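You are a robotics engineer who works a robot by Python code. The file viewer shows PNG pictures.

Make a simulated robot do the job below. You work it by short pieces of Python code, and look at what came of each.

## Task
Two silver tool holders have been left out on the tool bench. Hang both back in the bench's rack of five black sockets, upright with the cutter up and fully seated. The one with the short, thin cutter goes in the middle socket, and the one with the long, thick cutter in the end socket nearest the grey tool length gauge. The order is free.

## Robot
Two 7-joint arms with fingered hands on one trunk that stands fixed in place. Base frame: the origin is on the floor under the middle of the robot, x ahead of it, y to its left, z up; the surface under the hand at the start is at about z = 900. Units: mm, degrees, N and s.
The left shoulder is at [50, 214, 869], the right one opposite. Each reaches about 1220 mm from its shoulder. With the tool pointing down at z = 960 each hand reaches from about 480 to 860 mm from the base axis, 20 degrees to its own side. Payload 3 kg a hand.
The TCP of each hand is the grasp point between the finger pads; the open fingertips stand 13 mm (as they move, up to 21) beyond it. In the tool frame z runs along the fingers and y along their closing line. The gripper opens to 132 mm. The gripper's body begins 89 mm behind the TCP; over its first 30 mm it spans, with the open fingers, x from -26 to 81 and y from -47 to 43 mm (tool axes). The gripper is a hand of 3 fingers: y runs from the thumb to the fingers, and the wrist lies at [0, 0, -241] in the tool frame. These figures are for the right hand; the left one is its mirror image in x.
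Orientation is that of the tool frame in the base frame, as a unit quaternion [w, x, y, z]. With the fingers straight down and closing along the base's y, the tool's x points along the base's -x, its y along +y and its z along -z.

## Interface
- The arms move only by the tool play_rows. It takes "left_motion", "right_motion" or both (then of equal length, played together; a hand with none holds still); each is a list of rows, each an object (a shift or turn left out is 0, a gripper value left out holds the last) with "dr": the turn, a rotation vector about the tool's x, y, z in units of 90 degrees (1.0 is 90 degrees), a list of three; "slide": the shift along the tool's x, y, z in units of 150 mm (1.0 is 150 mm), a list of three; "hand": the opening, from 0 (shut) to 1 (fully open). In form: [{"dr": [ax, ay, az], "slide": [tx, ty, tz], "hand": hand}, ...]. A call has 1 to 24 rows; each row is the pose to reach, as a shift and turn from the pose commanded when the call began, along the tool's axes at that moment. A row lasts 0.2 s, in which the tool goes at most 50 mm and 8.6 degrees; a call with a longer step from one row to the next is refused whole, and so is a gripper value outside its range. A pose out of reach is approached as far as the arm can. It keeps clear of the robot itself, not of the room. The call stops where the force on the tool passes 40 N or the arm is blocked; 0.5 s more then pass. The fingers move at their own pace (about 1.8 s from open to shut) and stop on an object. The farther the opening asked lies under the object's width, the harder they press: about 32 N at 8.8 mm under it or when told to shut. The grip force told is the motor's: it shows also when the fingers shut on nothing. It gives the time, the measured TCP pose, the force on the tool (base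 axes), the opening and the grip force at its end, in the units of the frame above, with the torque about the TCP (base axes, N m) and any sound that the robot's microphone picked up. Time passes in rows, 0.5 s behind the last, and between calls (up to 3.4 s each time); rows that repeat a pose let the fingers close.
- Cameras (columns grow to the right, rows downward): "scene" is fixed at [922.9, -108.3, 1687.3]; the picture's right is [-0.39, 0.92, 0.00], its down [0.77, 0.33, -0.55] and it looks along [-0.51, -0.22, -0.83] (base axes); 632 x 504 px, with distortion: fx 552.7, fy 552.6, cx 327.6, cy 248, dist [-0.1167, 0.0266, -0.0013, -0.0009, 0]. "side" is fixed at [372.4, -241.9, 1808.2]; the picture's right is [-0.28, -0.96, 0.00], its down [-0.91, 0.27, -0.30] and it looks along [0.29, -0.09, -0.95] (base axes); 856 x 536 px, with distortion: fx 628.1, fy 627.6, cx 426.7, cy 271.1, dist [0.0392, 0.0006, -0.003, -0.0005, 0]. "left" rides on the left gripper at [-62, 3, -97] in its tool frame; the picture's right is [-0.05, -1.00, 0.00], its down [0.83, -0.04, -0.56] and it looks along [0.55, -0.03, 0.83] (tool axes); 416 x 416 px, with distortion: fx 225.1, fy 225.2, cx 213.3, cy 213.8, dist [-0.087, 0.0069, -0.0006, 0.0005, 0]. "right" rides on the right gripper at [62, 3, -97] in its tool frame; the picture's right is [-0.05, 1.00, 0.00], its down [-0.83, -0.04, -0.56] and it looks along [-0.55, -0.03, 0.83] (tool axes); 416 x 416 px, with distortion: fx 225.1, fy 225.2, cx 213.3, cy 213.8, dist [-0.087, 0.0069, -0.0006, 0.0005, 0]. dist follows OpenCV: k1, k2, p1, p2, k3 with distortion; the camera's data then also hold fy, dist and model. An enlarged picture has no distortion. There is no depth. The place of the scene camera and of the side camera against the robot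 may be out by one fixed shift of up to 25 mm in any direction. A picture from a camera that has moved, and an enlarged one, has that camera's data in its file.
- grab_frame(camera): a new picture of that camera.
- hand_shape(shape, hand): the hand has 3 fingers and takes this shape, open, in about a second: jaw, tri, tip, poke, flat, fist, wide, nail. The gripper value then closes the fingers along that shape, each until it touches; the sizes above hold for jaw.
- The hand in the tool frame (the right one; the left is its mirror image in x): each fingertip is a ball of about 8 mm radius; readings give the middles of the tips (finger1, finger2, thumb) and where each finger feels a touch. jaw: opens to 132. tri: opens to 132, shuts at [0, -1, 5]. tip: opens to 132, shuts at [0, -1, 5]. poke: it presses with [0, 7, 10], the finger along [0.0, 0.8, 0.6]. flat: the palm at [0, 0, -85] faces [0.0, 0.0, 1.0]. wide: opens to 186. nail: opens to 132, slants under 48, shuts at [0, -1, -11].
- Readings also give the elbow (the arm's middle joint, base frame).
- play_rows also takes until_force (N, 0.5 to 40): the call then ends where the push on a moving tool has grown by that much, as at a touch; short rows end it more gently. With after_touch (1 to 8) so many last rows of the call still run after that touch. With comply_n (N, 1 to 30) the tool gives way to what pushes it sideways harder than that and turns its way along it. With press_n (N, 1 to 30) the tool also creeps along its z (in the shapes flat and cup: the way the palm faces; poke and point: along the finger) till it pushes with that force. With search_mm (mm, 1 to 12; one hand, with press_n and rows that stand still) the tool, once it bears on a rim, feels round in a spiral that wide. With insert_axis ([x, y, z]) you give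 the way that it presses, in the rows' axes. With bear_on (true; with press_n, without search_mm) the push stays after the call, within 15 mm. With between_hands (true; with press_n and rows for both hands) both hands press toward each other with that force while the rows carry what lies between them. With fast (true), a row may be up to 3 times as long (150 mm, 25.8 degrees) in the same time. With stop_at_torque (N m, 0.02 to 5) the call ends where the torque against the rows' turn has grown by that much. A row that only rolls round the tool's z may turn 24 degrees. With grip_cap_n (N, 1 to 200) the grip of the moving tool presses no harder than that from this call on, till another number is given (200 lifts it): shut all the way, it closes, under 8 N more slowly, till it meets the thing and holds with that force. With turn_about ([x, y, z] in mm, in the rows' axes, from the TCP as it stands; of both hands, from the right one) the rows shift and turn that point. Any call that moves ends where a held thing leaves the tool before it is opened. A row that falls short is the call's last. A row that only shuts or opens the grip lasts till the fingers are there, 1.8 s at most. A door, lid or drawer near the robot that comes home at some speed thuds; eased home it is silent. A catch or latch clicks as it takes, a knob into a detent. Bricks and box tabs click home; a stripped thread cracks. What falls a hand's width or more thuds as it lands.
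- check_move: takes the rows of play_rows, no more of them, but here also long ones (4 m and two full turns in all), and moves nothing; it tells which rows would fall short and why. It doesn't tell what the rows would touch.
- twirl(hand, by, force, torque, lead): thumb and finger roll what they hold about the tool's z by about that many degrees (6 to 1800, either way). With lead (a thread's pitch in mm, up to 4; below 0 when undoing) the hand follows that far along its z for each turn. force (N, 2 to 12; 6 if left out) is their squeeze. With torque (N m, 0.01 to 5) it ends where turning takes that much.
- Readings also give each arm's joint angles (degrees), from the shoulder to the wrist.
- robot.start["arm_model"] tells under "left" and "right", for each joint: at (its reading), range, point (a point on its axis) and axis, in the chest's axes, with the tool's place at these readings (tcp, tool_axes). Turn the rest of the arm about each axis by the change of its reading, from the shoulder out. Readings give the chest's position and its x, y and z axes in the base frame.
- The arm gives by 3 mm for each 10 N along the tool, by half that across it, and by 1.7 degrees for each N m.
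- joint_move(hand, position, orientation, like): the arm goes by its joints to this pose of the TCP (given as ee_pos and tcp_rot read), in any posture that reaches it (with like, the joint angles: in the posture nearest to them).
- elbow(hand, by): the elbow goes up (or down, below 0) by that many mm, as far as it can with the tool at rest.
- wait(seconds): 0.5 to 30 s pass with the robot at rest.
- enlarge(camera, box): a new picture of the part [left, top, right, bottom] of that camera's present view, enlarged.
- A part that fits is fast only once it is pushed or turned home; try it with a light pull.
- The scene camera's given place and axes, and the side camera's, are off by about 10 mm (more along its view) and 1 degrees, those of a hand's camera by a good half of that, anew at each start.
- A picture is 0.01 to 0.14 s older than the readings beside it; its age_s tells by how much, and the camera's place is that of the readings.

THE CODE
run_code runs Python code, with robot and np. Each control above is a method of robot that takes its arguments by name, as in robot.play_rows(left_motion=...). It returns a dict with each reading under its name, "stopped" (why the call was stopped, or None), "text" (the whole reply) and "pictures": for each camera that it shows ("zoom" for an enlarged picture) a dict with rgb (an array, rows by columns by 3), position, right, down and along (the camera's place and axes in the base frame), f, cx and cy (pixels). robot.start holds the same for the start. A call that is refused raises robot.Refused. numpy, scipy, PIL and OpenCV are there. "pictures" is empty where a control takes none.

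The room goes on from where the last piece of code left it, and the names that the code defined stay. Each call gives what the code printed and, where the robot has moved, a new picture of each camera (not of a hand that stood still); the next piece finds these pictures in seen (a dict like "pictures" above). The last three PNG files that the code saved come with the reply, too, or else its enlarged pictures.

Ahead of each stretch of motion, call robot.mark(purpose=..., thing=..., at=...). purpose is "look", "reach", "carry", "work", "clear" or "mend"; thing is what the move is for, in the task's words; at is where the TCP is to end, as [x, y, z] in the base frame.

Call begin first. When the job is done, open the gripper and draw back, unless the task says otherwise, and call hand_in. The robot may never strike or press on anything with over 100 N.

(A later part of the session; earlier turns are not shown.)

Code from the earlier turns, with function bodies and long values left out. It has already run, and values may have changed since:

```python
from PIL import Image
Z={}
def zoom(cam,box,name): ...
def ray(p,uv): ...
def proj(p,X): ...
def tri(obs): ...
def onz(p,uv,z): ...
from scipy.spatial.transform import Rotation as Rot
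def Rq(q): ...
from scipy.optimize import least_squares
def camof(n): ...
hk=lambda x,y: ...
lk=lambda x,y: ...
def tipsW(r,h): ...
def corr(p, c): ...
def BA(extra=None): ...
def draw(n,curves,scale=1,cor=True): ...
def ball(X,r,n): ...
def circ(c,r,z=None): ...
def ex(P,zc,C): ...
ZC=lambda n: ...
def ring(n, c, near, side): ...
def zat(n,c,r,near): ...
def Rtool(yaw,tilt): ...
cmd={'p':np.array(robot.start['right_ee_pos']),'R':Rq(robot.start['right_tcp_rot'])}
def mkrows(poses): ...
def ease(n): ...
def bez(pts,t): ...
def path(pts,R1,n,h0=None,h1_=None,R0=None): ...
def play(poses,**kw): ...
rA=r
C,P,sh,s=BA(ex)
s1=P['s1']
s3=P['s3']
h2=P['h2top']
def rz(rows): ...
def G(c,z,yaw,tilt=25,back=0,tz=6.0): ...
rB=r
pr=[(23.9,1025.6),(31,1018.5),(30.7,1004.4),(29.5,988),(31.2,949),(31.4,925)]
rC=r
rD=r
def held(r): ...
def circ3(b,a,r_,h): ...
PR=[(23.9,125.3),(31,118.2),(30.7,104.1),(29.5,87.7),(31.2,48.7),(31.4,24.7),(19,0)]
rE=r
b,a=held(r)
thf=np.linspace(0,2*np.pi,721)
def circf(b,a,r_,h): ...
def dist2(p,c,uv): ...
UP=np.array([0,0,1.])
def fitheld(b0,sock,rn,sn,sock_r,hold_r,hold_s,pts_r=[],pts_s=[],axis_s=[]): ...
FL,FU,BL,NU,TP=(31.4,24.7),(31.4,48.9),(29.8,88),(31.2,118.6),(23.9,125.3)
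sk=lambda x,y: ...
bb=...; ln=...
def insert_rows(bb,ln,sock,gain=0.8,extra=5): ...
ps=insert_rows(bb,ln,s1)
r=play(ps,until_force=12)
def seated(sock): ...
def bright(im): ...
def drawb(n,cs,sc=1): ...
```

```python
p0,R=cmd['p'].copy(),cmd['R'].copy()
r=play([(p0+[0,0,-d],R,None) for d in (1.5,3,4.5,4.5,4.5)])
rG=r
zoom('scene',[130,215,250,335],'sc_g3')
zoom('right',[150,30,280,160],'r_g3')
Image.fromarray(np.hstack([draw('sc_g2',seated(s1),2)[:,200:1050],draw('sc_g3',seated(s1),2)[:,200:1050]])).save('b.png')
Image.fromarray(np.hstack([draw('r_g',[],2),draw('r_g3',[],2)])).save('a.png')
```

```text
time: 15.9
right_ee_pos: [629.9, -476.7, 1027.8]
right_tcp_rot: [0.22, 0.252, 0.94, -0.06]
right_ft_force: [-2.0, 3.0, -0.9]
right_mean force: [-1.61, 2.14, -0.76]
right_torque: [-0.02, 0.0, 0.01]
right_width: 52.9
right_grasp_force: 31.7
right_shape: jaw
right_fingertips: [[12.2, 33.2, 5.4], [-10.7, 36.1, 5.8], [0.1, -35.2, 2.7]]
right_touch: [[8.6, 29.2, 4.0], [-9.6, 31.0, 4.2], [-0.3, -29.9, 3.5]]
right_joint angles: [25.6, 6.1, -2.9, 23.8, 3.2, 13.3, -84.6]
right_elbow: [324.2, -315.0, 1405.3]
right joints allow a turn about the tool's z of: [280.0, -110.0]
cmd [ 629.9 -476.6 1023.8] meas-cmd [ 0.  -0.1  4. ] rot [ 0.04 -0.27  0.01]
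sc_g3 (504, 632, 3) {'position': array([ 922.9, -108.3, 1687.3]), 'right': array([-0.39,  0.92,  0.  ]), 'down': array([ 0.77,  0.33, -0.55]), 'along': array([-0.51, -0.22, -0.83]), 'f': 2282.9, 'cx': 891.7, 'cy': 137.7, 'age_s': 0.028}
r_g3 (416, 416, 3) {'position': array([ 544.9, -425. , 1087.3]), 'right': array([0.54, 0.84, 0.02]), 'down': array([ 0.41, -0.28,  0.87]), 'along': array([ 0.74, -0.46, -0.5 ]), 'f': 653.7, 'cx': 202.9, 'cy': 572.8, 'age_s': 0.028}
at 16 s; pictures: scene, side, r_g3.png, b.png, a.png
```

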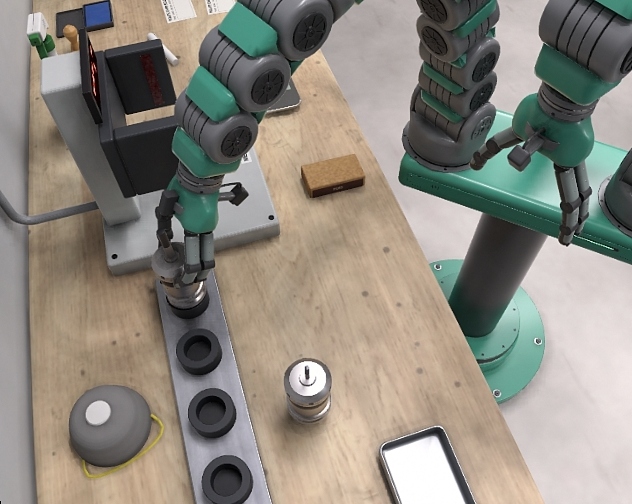

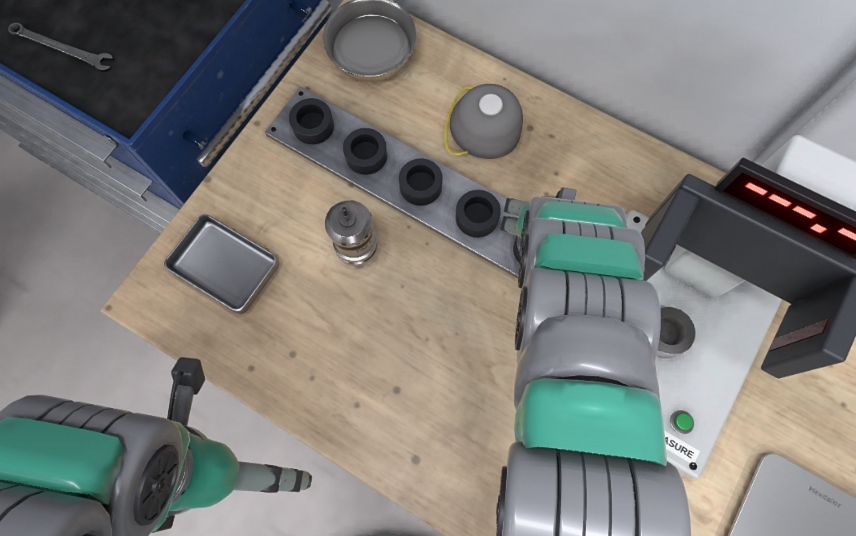

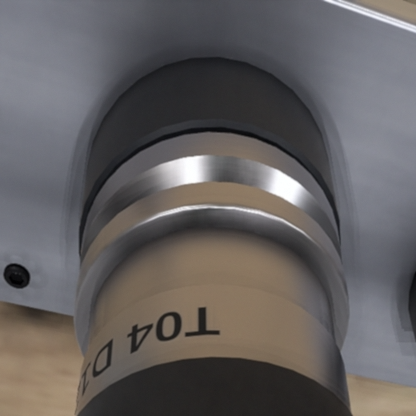

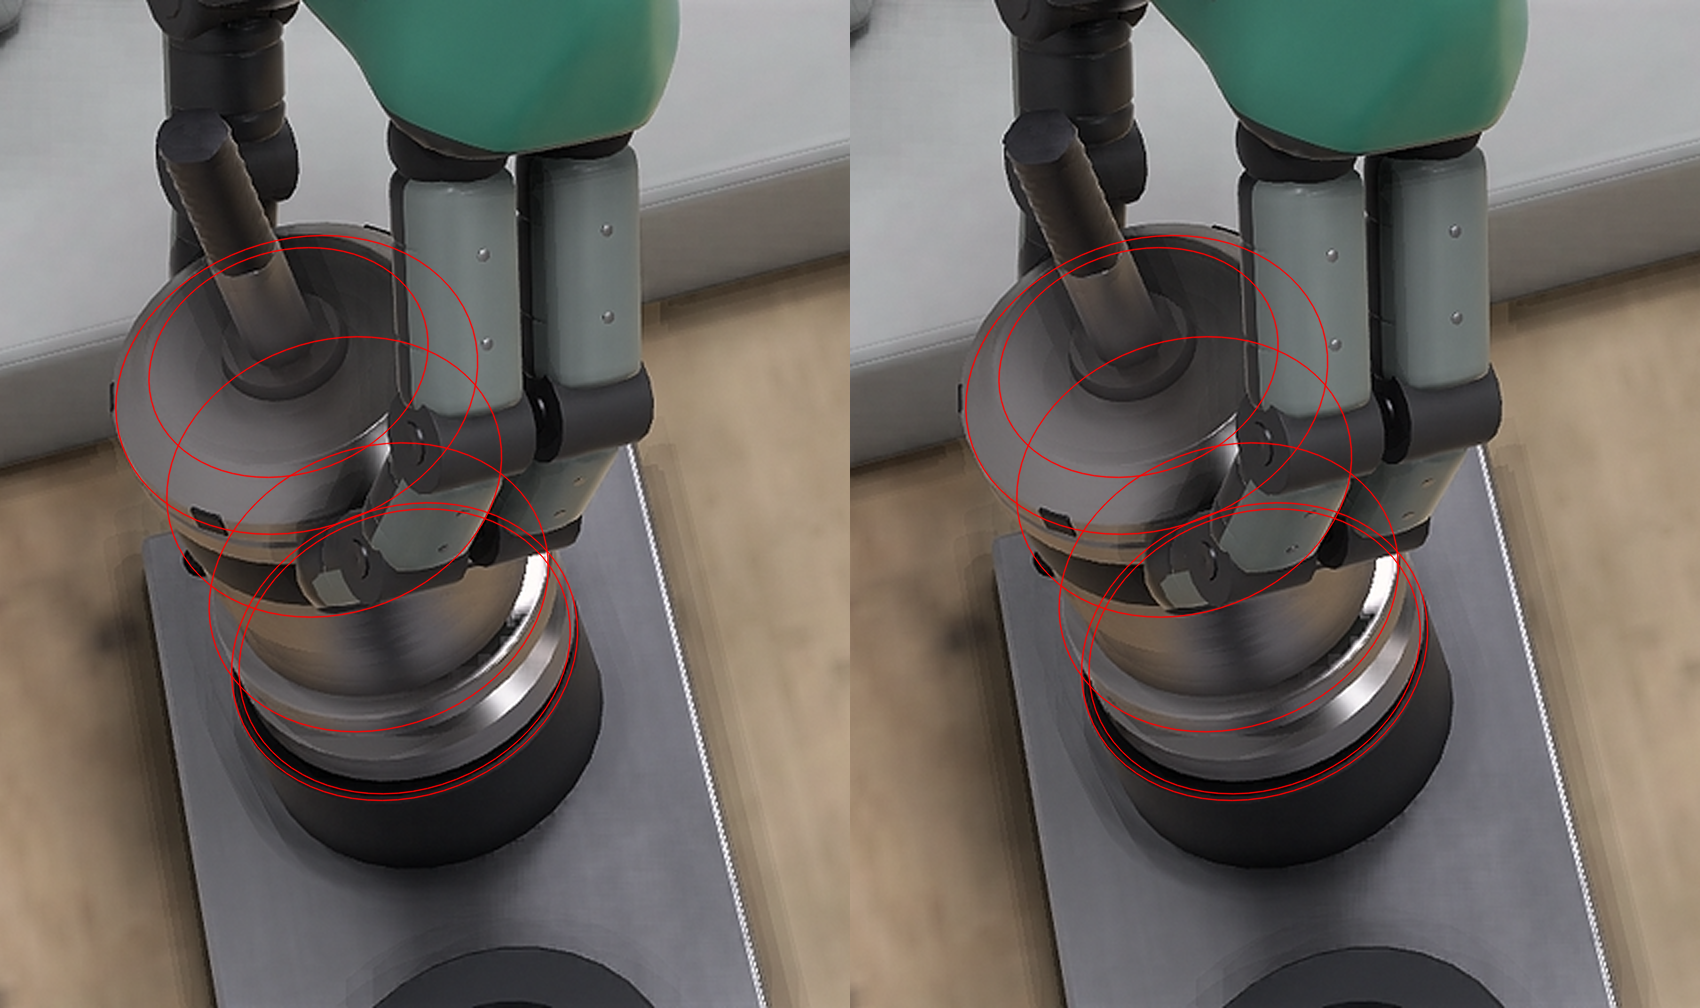

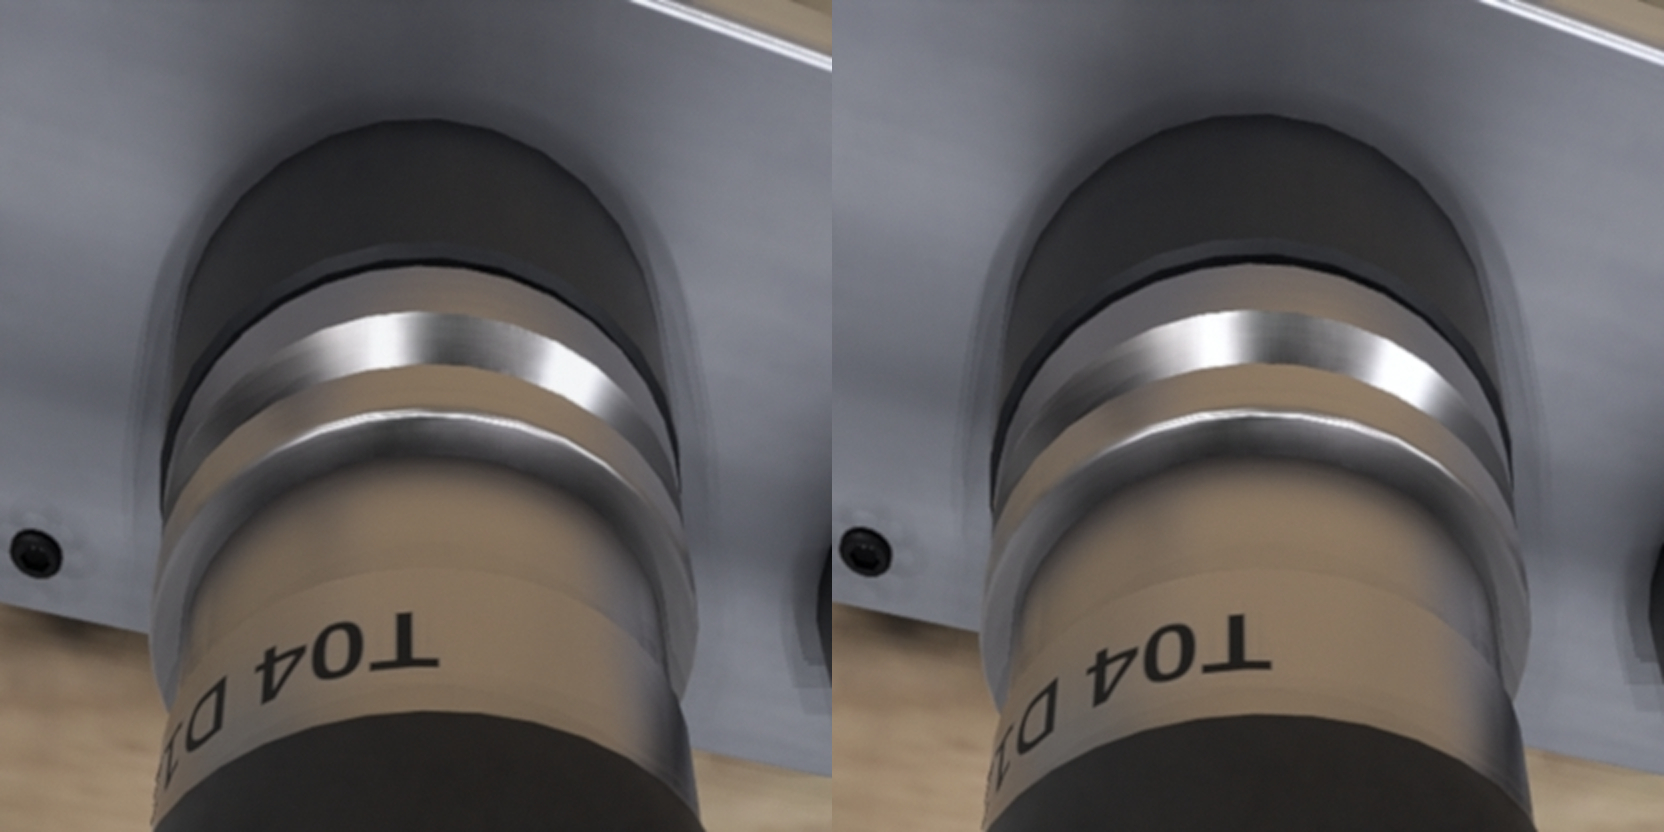

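```python
p0,R=cmd['p'].copy(),cmd['R'].copy()
pr_=p0-R[:,2]*105
robot.mark(purpose='clear',thing='tool holder with the long, thick cutter',at=pr_.tolist())
ps=[(p0+[0,0,1],R,0.55),(p0+[0,0,2],R,0.66)]+path([p0+[0,0,2],pr_],R,7,0.68,0.72)
r=play(ps)
zoom('scene',[130,215,250,335],'sc_g4')
zoom('right',[140,50,290,240],'r_g4')
Image.fromarray(np.hstack([draw('sc_g4',[],2)[:,200:1050],draw('sc_g4',seated(s1),2)[:,200:1050]])).save('b.png')
Image.fromarray(np.hstack([draw('r_g4',[],2),draw('r_g4',seated(s1),2)])).save('a.png')
assert r['stopped'] is None
pg,Rg=G(h2,1005,-2,back=80,tz=5)
robot.mark(purpose='reach',thing='tool holder with the short, thin cutter',at=G(h2,1005,-2,tz=5)[0].tolist())
p0=cmd['p'].copy()
r=play(path([p0,p0+[5,60,15],pg-Rg[:,2]*45+[0,-25,0],pg],Rg,11))
rH=r
zoom('right',[140,50,290,240],'r_h2')
Image.fromarray(np.hstack([draw('r_h2',[],2),draw('r_h2',[circ(h2,*x) for x in pr],2)])).save('c.png')
```

```text
time: 19.9
right_ee_pos: [588.1, -455.6, 1117.4]
right_tcp_rot: [0.22, 0.251, 0.941, -0.061]
right_ft_force: [0.2, 0.3, 0.7]
right_torque: [-0.01, -0.04, 0.01]
right_width: 94.0
right_grasp_force: 0.0
right_shape: jaw
right_fingertips: [[12.5, 55.4, 5.3], [-11.8, 54.9, 6.4], [-0.4, -55.7, 4.9]]
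right_joint angles: [24.9, 3.1, -2.5, 23.0, 2.0, 17.5, -83.9]
right_elbow: [262.2, -287.9, 1451.1]
right joints allow a turn about the tool's z of: [280.0, -110.0]
cmd [ 590.06 -453.01 1118.04] meas-cmd [-1.96 -2.59 -0.64] rot [-0.08 -0.21  0.12]
sc_g4 (504, 632, 3) {'position': array([ 922.9, -108.3, 1687.3]), 'right': array([-0.39,  0.92,  0.  ]), 'down': array([ 0.77,  0.33, -0.55]), 'along': array([-0.51, -0.22, -0.83]), 'f': 2282.9, 'cx': 891.7, 'cy': 137.7, 'age_s': 0.026}
r_g4 (416, 416, 3) {'position': array([ 505.4, -403. , 1176.9]), 'right': array([0.54, 0.84, 0.02]), 'down': array([ 0.41, -0.28,  0.87]), 'along': array([ 0.73, -0.46, -0.5 ]), 'f': 467.4, 'cx': 204.3, 'cy': 360.8, 'age_s': 0.026}
time: 22.5
right_ee_pos: [670.6, -223.7, 1079.9]
right_tcp_rot: [0.219, 0.018, 0.975, -0.006]
right_ft_force: [0.0, -0.6, -0.5]
right_torque: [0.02, -0.04, -0.04]
right_width: 94.0
right_grasp_force: 0.0
right_shape: jaw
right_fingertips: [[12.5, 55.4, 5.3], [-11.8, 54.9, 6.4], [-0.4, -55.7, 4.9]]
right_joint angles: [3.6, 5.0, -2.9, 22.5, 6.5, 16.6, -91.9]
right_elbow: [314.8, -203.0, 1430.8]
right joints allow a turn about the tool's z of: [290.0, -100.0]
cmd [ 672.27 -223.35 1082.04] meas-cmd [-1.67 -0.35 -2.14] rot [-0.23 -0.31 -0.16]
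r_h2 (416, 416, 3) {'position': array([ 573.1, -217.3, 1141.4]), 'right': array([0.08, 1.  , 0.02]), 'down': array([ 0.51, -0.06,  0.86]), 'along': array([ 0.86, -0.06, -0.51]), 'f': 467.4, 'cx': 204.3, 'cy': 360.8, 'age_s': 0.024}
at 23 s; pictures: scene, right, side, a.png, r_h2.png, c.png
```

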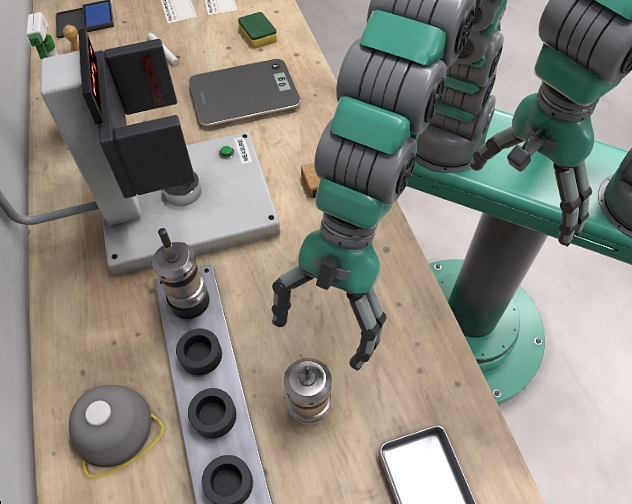

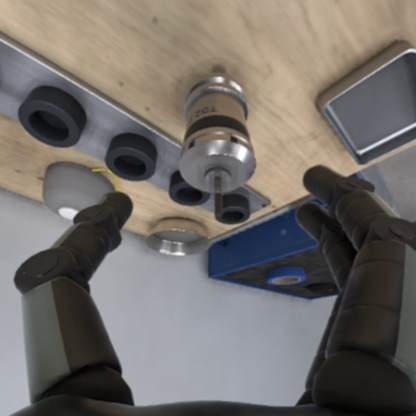

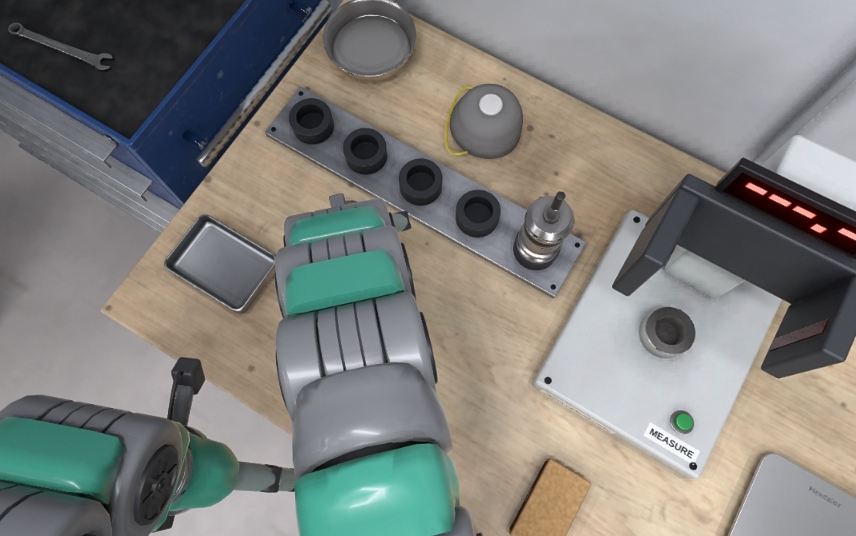

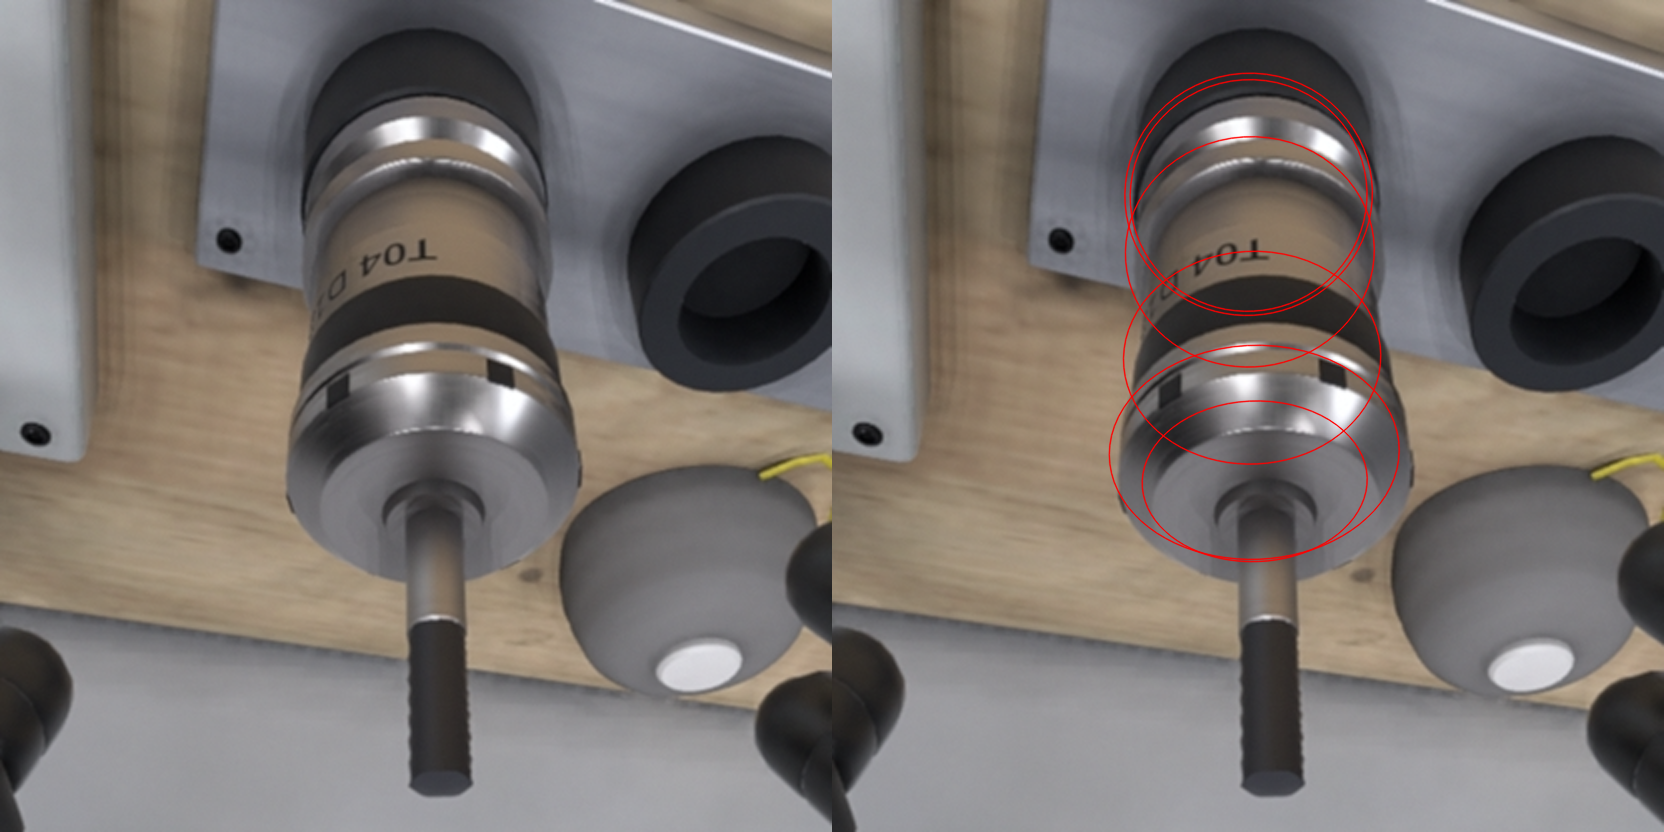

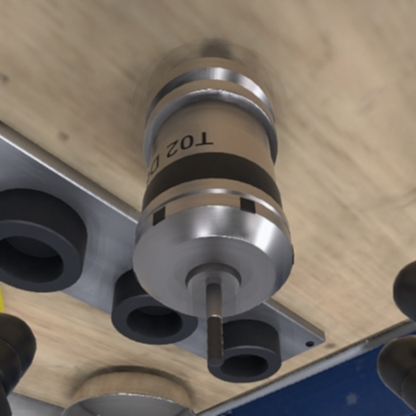

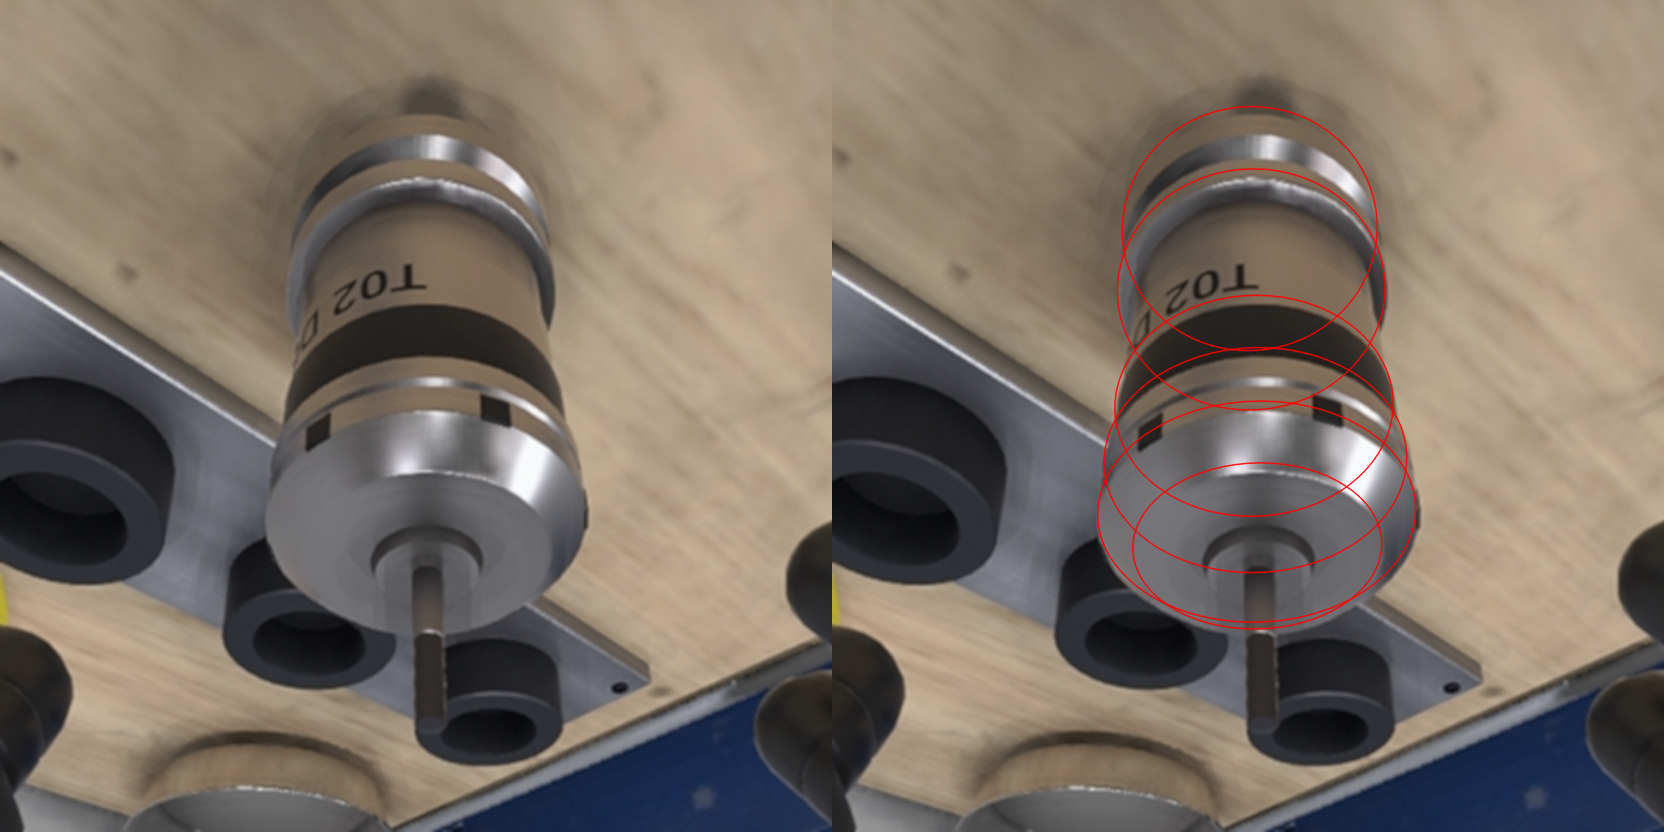

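```python
cmd['p']=cmd['p']+np.array([-1.7,-1.0,-1.6])
pg,Rg=G(h2+[0.3,0.3,0],1005,-2,tz=4.7)
r=play(path([cmd['p'],pg],Rg,7,0.72,0.60))
rI=r
T=tipsW(r,'right');print(T, (T[0]+T[1])/4+T[2]/2, h2)
Z['r_i0']=robot.grab_frame(camera='right')['pictures']['right']
Image.fromarray(draw('r_i0',[circ(h2,*x) for x in pr]+[ball(t,8,'r_i0') for t in T],3)).save('a.png')
zoom('scene',[135,218,245,328],'sc_j');zoom('side',[495,180,595,280],'sd_j')
def stand(sock,zb):
    b=np.array([sock[0],sock[1],zb])
    return [circ3(b,UP,*x) for x in [FL,FU,NU,TP]]+[circ(sock,32.8),np.array([b+UP*127.3,b+UP*190.7])]
Image.fromarray(np.hstack([draw('sc_j',stand(s1,916),2)[:,200:1050],draw('sd_j',stand(s1,916),2)[:1008,500:1250]])).save('b.png')
```

```text
time: 24.4
right_ee_pos: [706.5, -224.1, 1009.4]
right_tcp_rot: [0.219, 0.017, 0.975, -0.005]
right_ft_force: [0.2, -0.8, -0.2]
right_torque: [-0.01, -0.02, 0.01]
right_width: 78.6
right_grasp_force: 0.0
right_shape: jaw
right_fingertips: [[12.2, 46.5, 4.9], [-11.7, 47.3, 4.5], [-0.3, -47.4, 4.6]]
right_joint angles: [3.1, 7.5, -2.6, 22.8, 5.8, 13.6, -91.5]
right_elbow: [364.7, -207.4, 1391.6]
right joints allow a turn about the tool's z of: [280.0, -100.0]
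cmd [ 706.49 -224.23 1009.26] meas-cmd [0.01 0.13 0.14] rot [-0.14 -0.32 -0.03]
[[ 699.22 -177.34  999.65]
 [ 720.67 -177.27 1010.23]
 [ 707.06 -271.56 1005.48]] [ 708.5  -224.43 1005.21] [ 708.18 -224.6  1028.72]
sc_j (504, 632, 3) {'position': array([ 922.9, -108.3, 1687.3]), 'right': array([-0.39,  0.92,  0.  ]), 'down': array([ 0.77,  0.33, -0.55]), 'along': array([-0.51, -0.22, -0.83]), 'f': 2492.0, 'cx': 943.8, 'cy': 136.8, 'age_s': 0.04}
sd_j (537, 856, 3) {'position': array([ 372.4, -241.9, 1808.2]), 'right': array([-0.28, -0.96,  0.  ]), 'down': array([-0.91,  0.27, -0.3 ]), 'along': array([ 0.29, -0.09, -0.95]), 'f': 3371.6, 'cx': -205.7, 'cy': 488.0, 'age_s': 0.027}
at 24 s; pictures: scene, right, side, sc_j.png, sd_j.png, b.png
```

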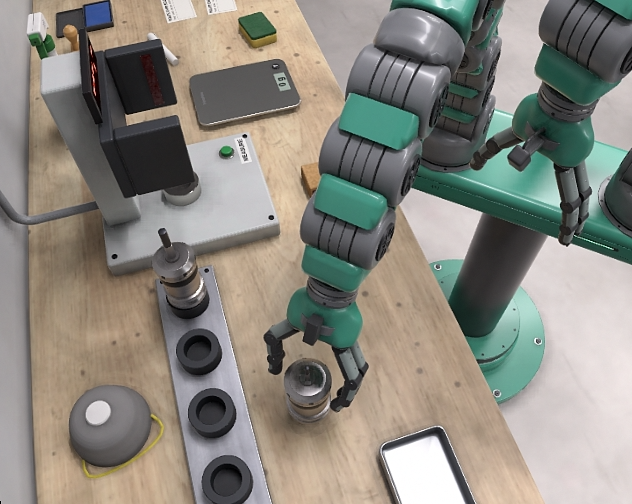

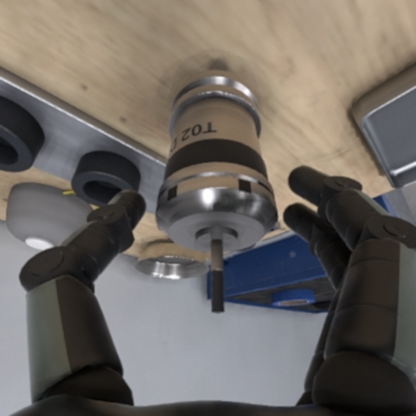

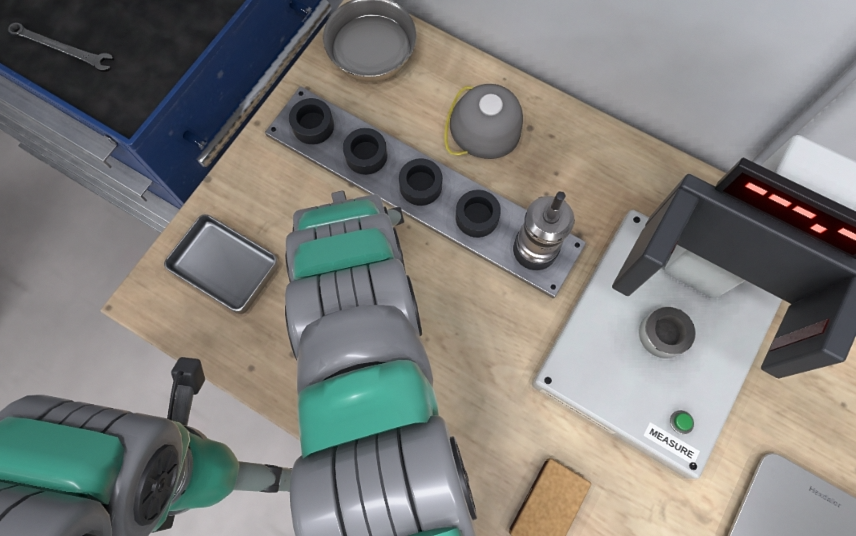

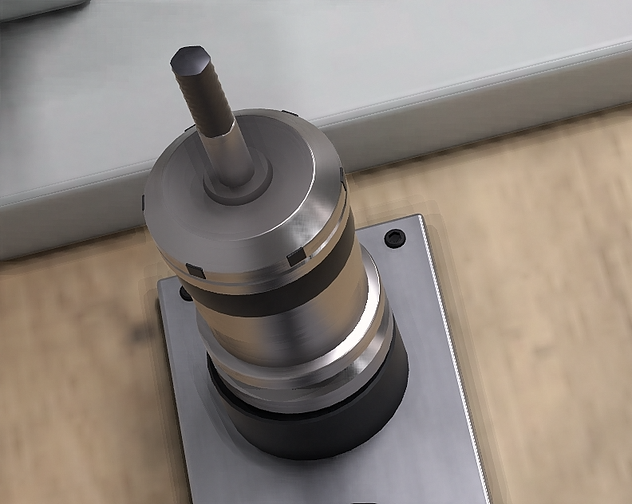

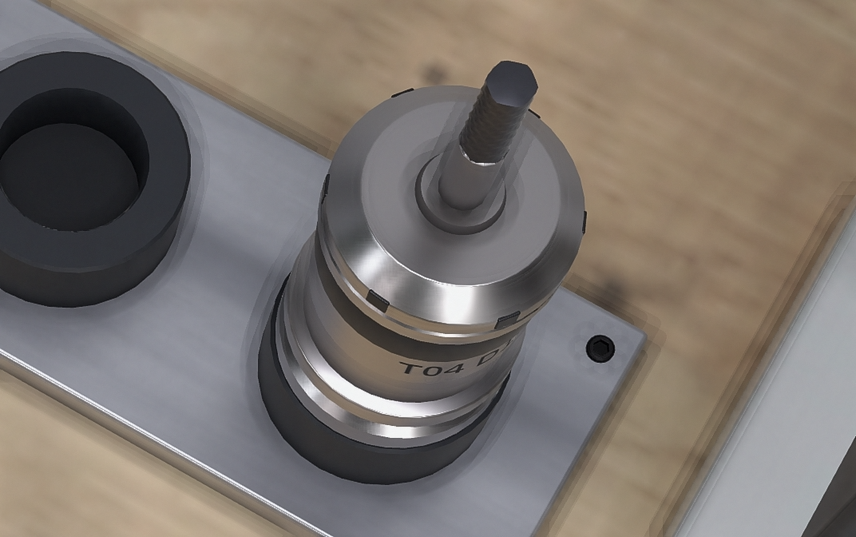

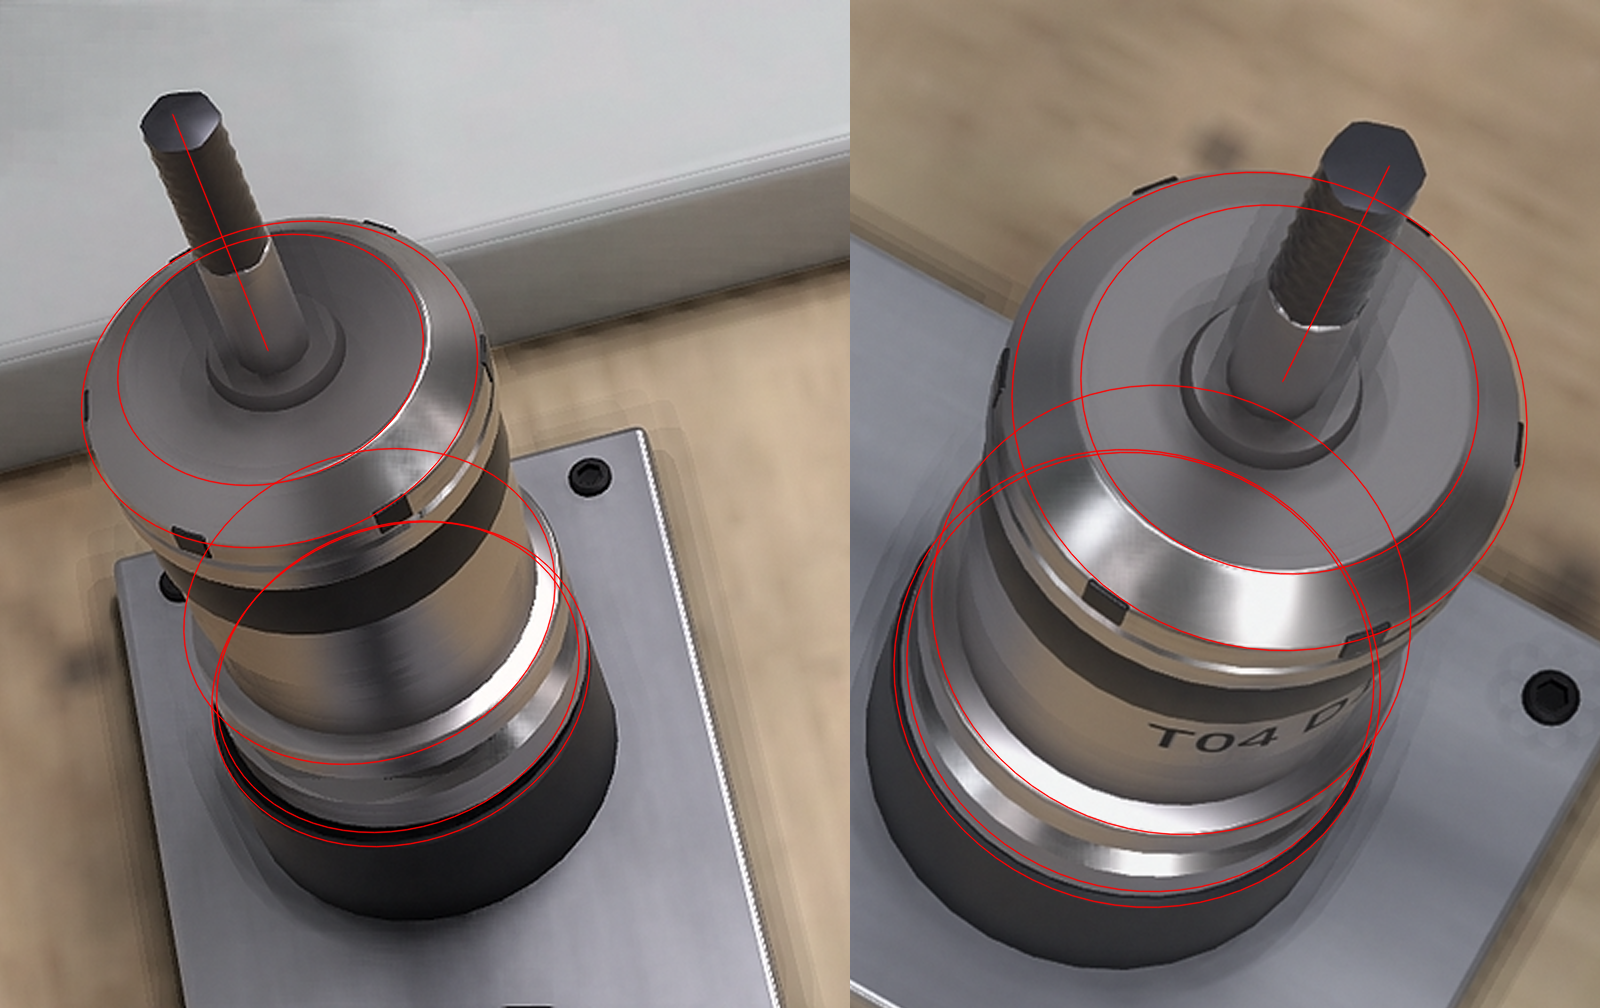

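```python
p=cmd['p'].copy();R=cmd['R']
r=play([(p,R,0.54),(p,R,0.48),(p,R,0.40),(p,R,0.0)])
rJ=r
T=tipsW(r,'right');print(T, (T[0]+T[1])/4+T[2]/2, h2)
Z['r_j0']=robot.grab_frame(camera='right')['pictures']['right']
Image.fromarray(draw('r_j0',[circ(h2,*x) for x in pr],2)).save('a.png')
```

```text
time: 26.5
right_ee_pos: [708.7, -224.8, 1009.1]
right_tcp_rot: [0.22, 0.017, 0.975, -0.006]
right_ft_force: [0.1, -2.4, 0.4]
right_mean force: [0.17, -0.76, 0.15]
right_torque: [-0.07, -0.07, 0.08]
right_width: 53.6
right_grasp_force: 31.7
right_shape: jaw
right_fingertips: [[11.3, 34.0, 5.0], [-11.5, 35.9, 4.7], [0.1, -35.1, 3.0]]
right_touch: [[8.7, 30.1, 2.3], [-9.9, 31.2, 4.4], [0.1, -29.5, 2.6]]
right_joint angles: [3.1, 7.6, -2.7, 22.8, 5.8, 13.5, -91.6]
right_elbow: [368.9, -207.9, 1388.5]
right joints allow a turn about the tool's z of: [280.0, -100.0]
cmd [ 706.49 -224.23 1009.26] meas-cmd [ 2.21 -0.57 -0.16] rot [-0.26 -0.43 -0.05]
[[ 701.86 -190.57  999.59]
 [ 722.38 -189.36 1009.64]
 [ 708.64 -259.93 1006.5 ]] [ 710.38 -224.95 1005.56] [ 708.18 -224.6  1028.72]
at 27 s; pictures: scene, right, side, a.png
```

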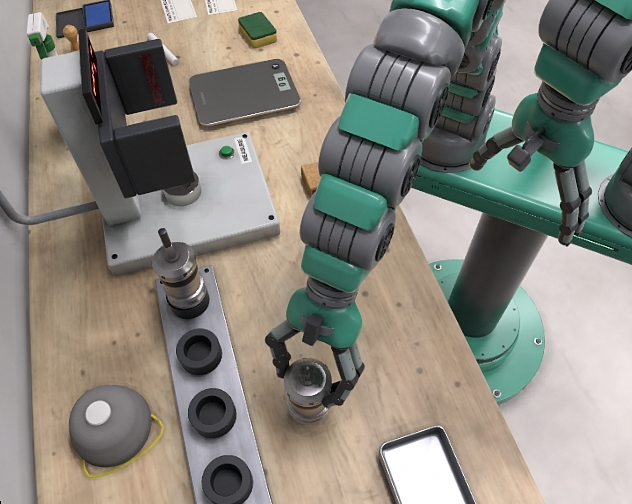

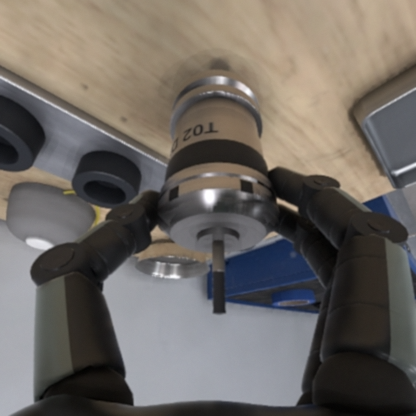

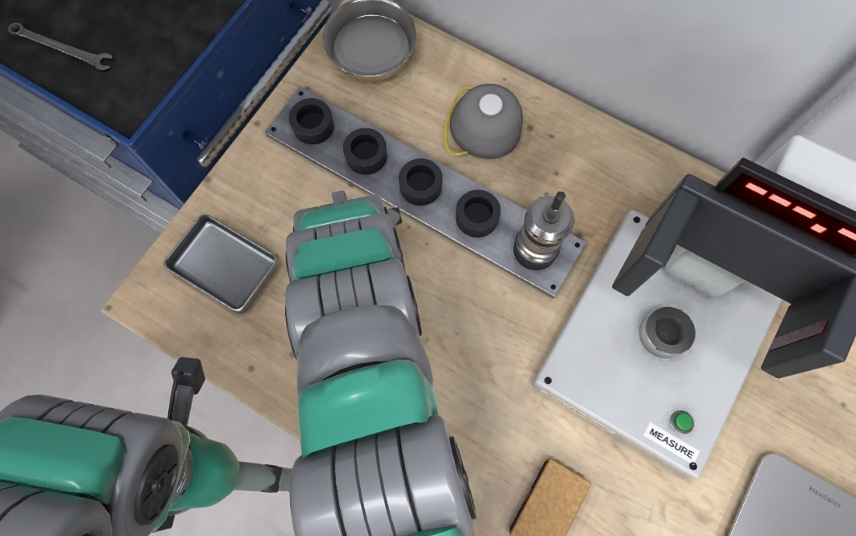

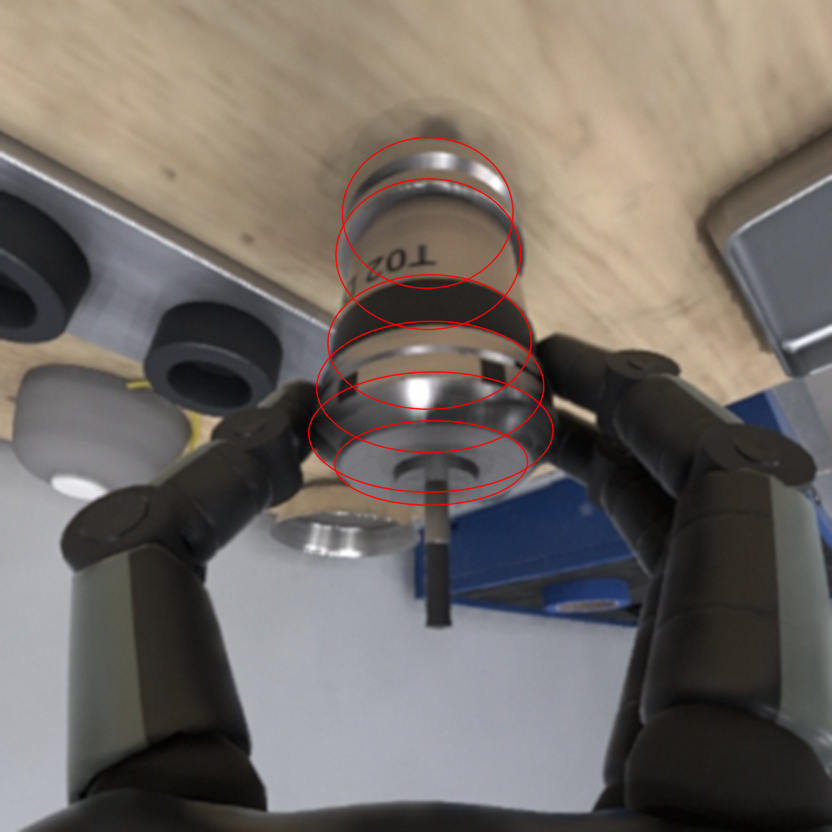

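```python
off=cmd['R'].T@(np.array([h2[0]+0.5,h2[1],900.3])-cmd['p']);ax=cmd['R'].T@UP
print(off,ax)
s3=P['s3']+np.array([0.4,0.2,-0.2])
Rp=Rtool(-10,26)
off2=off+np.array([1.5,1.0,0.5])
pp=np.array([s3[0],s3[1],949.0])-Rp@off2
p0=cmd['p'].copy()
ps=path([p0,p0+[0,0,55],p0+(pp-p0)*[.1,.1,0]+[0,0,85],pp+[0,0,25],pp],Rp,15)
for p,R,_ in ps:
    b=p+R@off;print(b.round(0),[round(float(np.linalg.norm((b-P[k])[:2]))) for k in ['s2','s3','s4']])
robot.mark(purpose='carry',thing='tool holder with the short, thin cutter',at=(pp-[0,0,33]).tolist())
r=play(ps)
rK=r
b,a=held(r);print(b,a,s3)
zoom('scene',[145,335,265,455],'sc_k2')
zoom('right',[150,30,280,160],'r_k2')
cs=[circ3(b,a,*x) for x in PR]+[np.array([b+a*127,b+a*162.6])]+[circ(s3,21.2),circ(s3,32.8)]
Image.fromarray(np.hstack([draw('r_k2',[],2),draw('r_k2',cs,2)])).save('a.png')
Image.fromarray(np.hstack([draw('sc_k2',[],2)[:,200:1050],draw('sc_k2',cs,2)[:,200:1050]])).save('b.png')
```

```text
[44.06 -0.29 99.68] [-0.42  0.   -0.91]
[ 709. -225.  903.] [187, 139, 153]
[ 709. -225.  910.] [187, 138, 153]
[ 709. -226.  920.] [186, 137, 152]
[ 711. -228.  932.] [184, 135, 150]
[ 714. -233.  945.] [178, 128, 145]
[ 720. -243.  956.] [169, 117, 137]
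[ 728. -258.  965.] [155, 100, 126]
[ 739. -277.  970.] [139, 78, 113]
[ 751. -297.  970.] [123, 54, 103]
[ 762. -316.  968.] [111, 32, 98]
[ 771. -331.  964.] [104, 15, 98]
[ 776. -340.  959.] [101, 5, 99]
[ 779. -344.  954.] [100, 1, 99]
[ 779. -346.  951.] [100, 2, 100]
[ 779. -346.  950.] [100, 2, 100]
time: 30.0
right_ee_pos: [776.9, -345.0, 1060.5]
right_tcp_rot: [0.226, 0.082, 0.97, -0.021]
right_ft_force: [0.6, 0.2, -15.1]
right_torque: [-0.03, 0.02, 0.0]
right_width: 52.9
right_grasp_force: 32.4
right_shape: jaw
right_fingertips: [[11.3, 34.0, 5.0], [-11.5, 35.9, 4.7], [0.2, -34.0, 3.7]]
right_touch: [[8.8, 31.1, 2.9], [-9.9, 32.0, 3.9], [-0.2, -29.6, 4.2]]
right_joint angles: [10.7, 11.1, -0.4, 16.1, 0.8, 18.7, -90.8]
right_elbow: [416.2, -279.9, 1383.1]
right joints allow a turn about the tool's z of: [270.0, -80.0]
cmd [ 775.25 -344.64 1059.01] meas-cmd [ 1.65 -0.36  1.49] rot [-0.25 -0.21  0.29]
[ 781.29 -346.45  951.62] [-0.02  0.01  1.  ] [ 778.3  -344.46  938.17]
sc_k2 (504, 632, 3) {'position': array([ 922.9, -108.3, 1687.3]), 'right': array([-0.39,  0.92,  0.  ]), 'down': array([ 0.77,  0.33, -0.55]), 'along': array([-0.51, -0.22, -0.83]), 'f': 2211.0, 'cx': 817.7, 'cy': -350.1, 'age_s': 0.037}
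r_k2 (416, 416, 3) {'position': array([ 678.8, -324.2, 1119. ]), 'right': array([0.21, 0.98, 0.02]), 'down': array([ 0.48, -0.12,  0.87]), 'along': array([ 0.85, -0.18, -0.5 ]), 'f': 653.7, 'cx': 202.9, 'cy': 572.8, 'age_s': 0.037}
at 30 s; pictures: scene, right, side, r_k2.png, a.png, b.png
```

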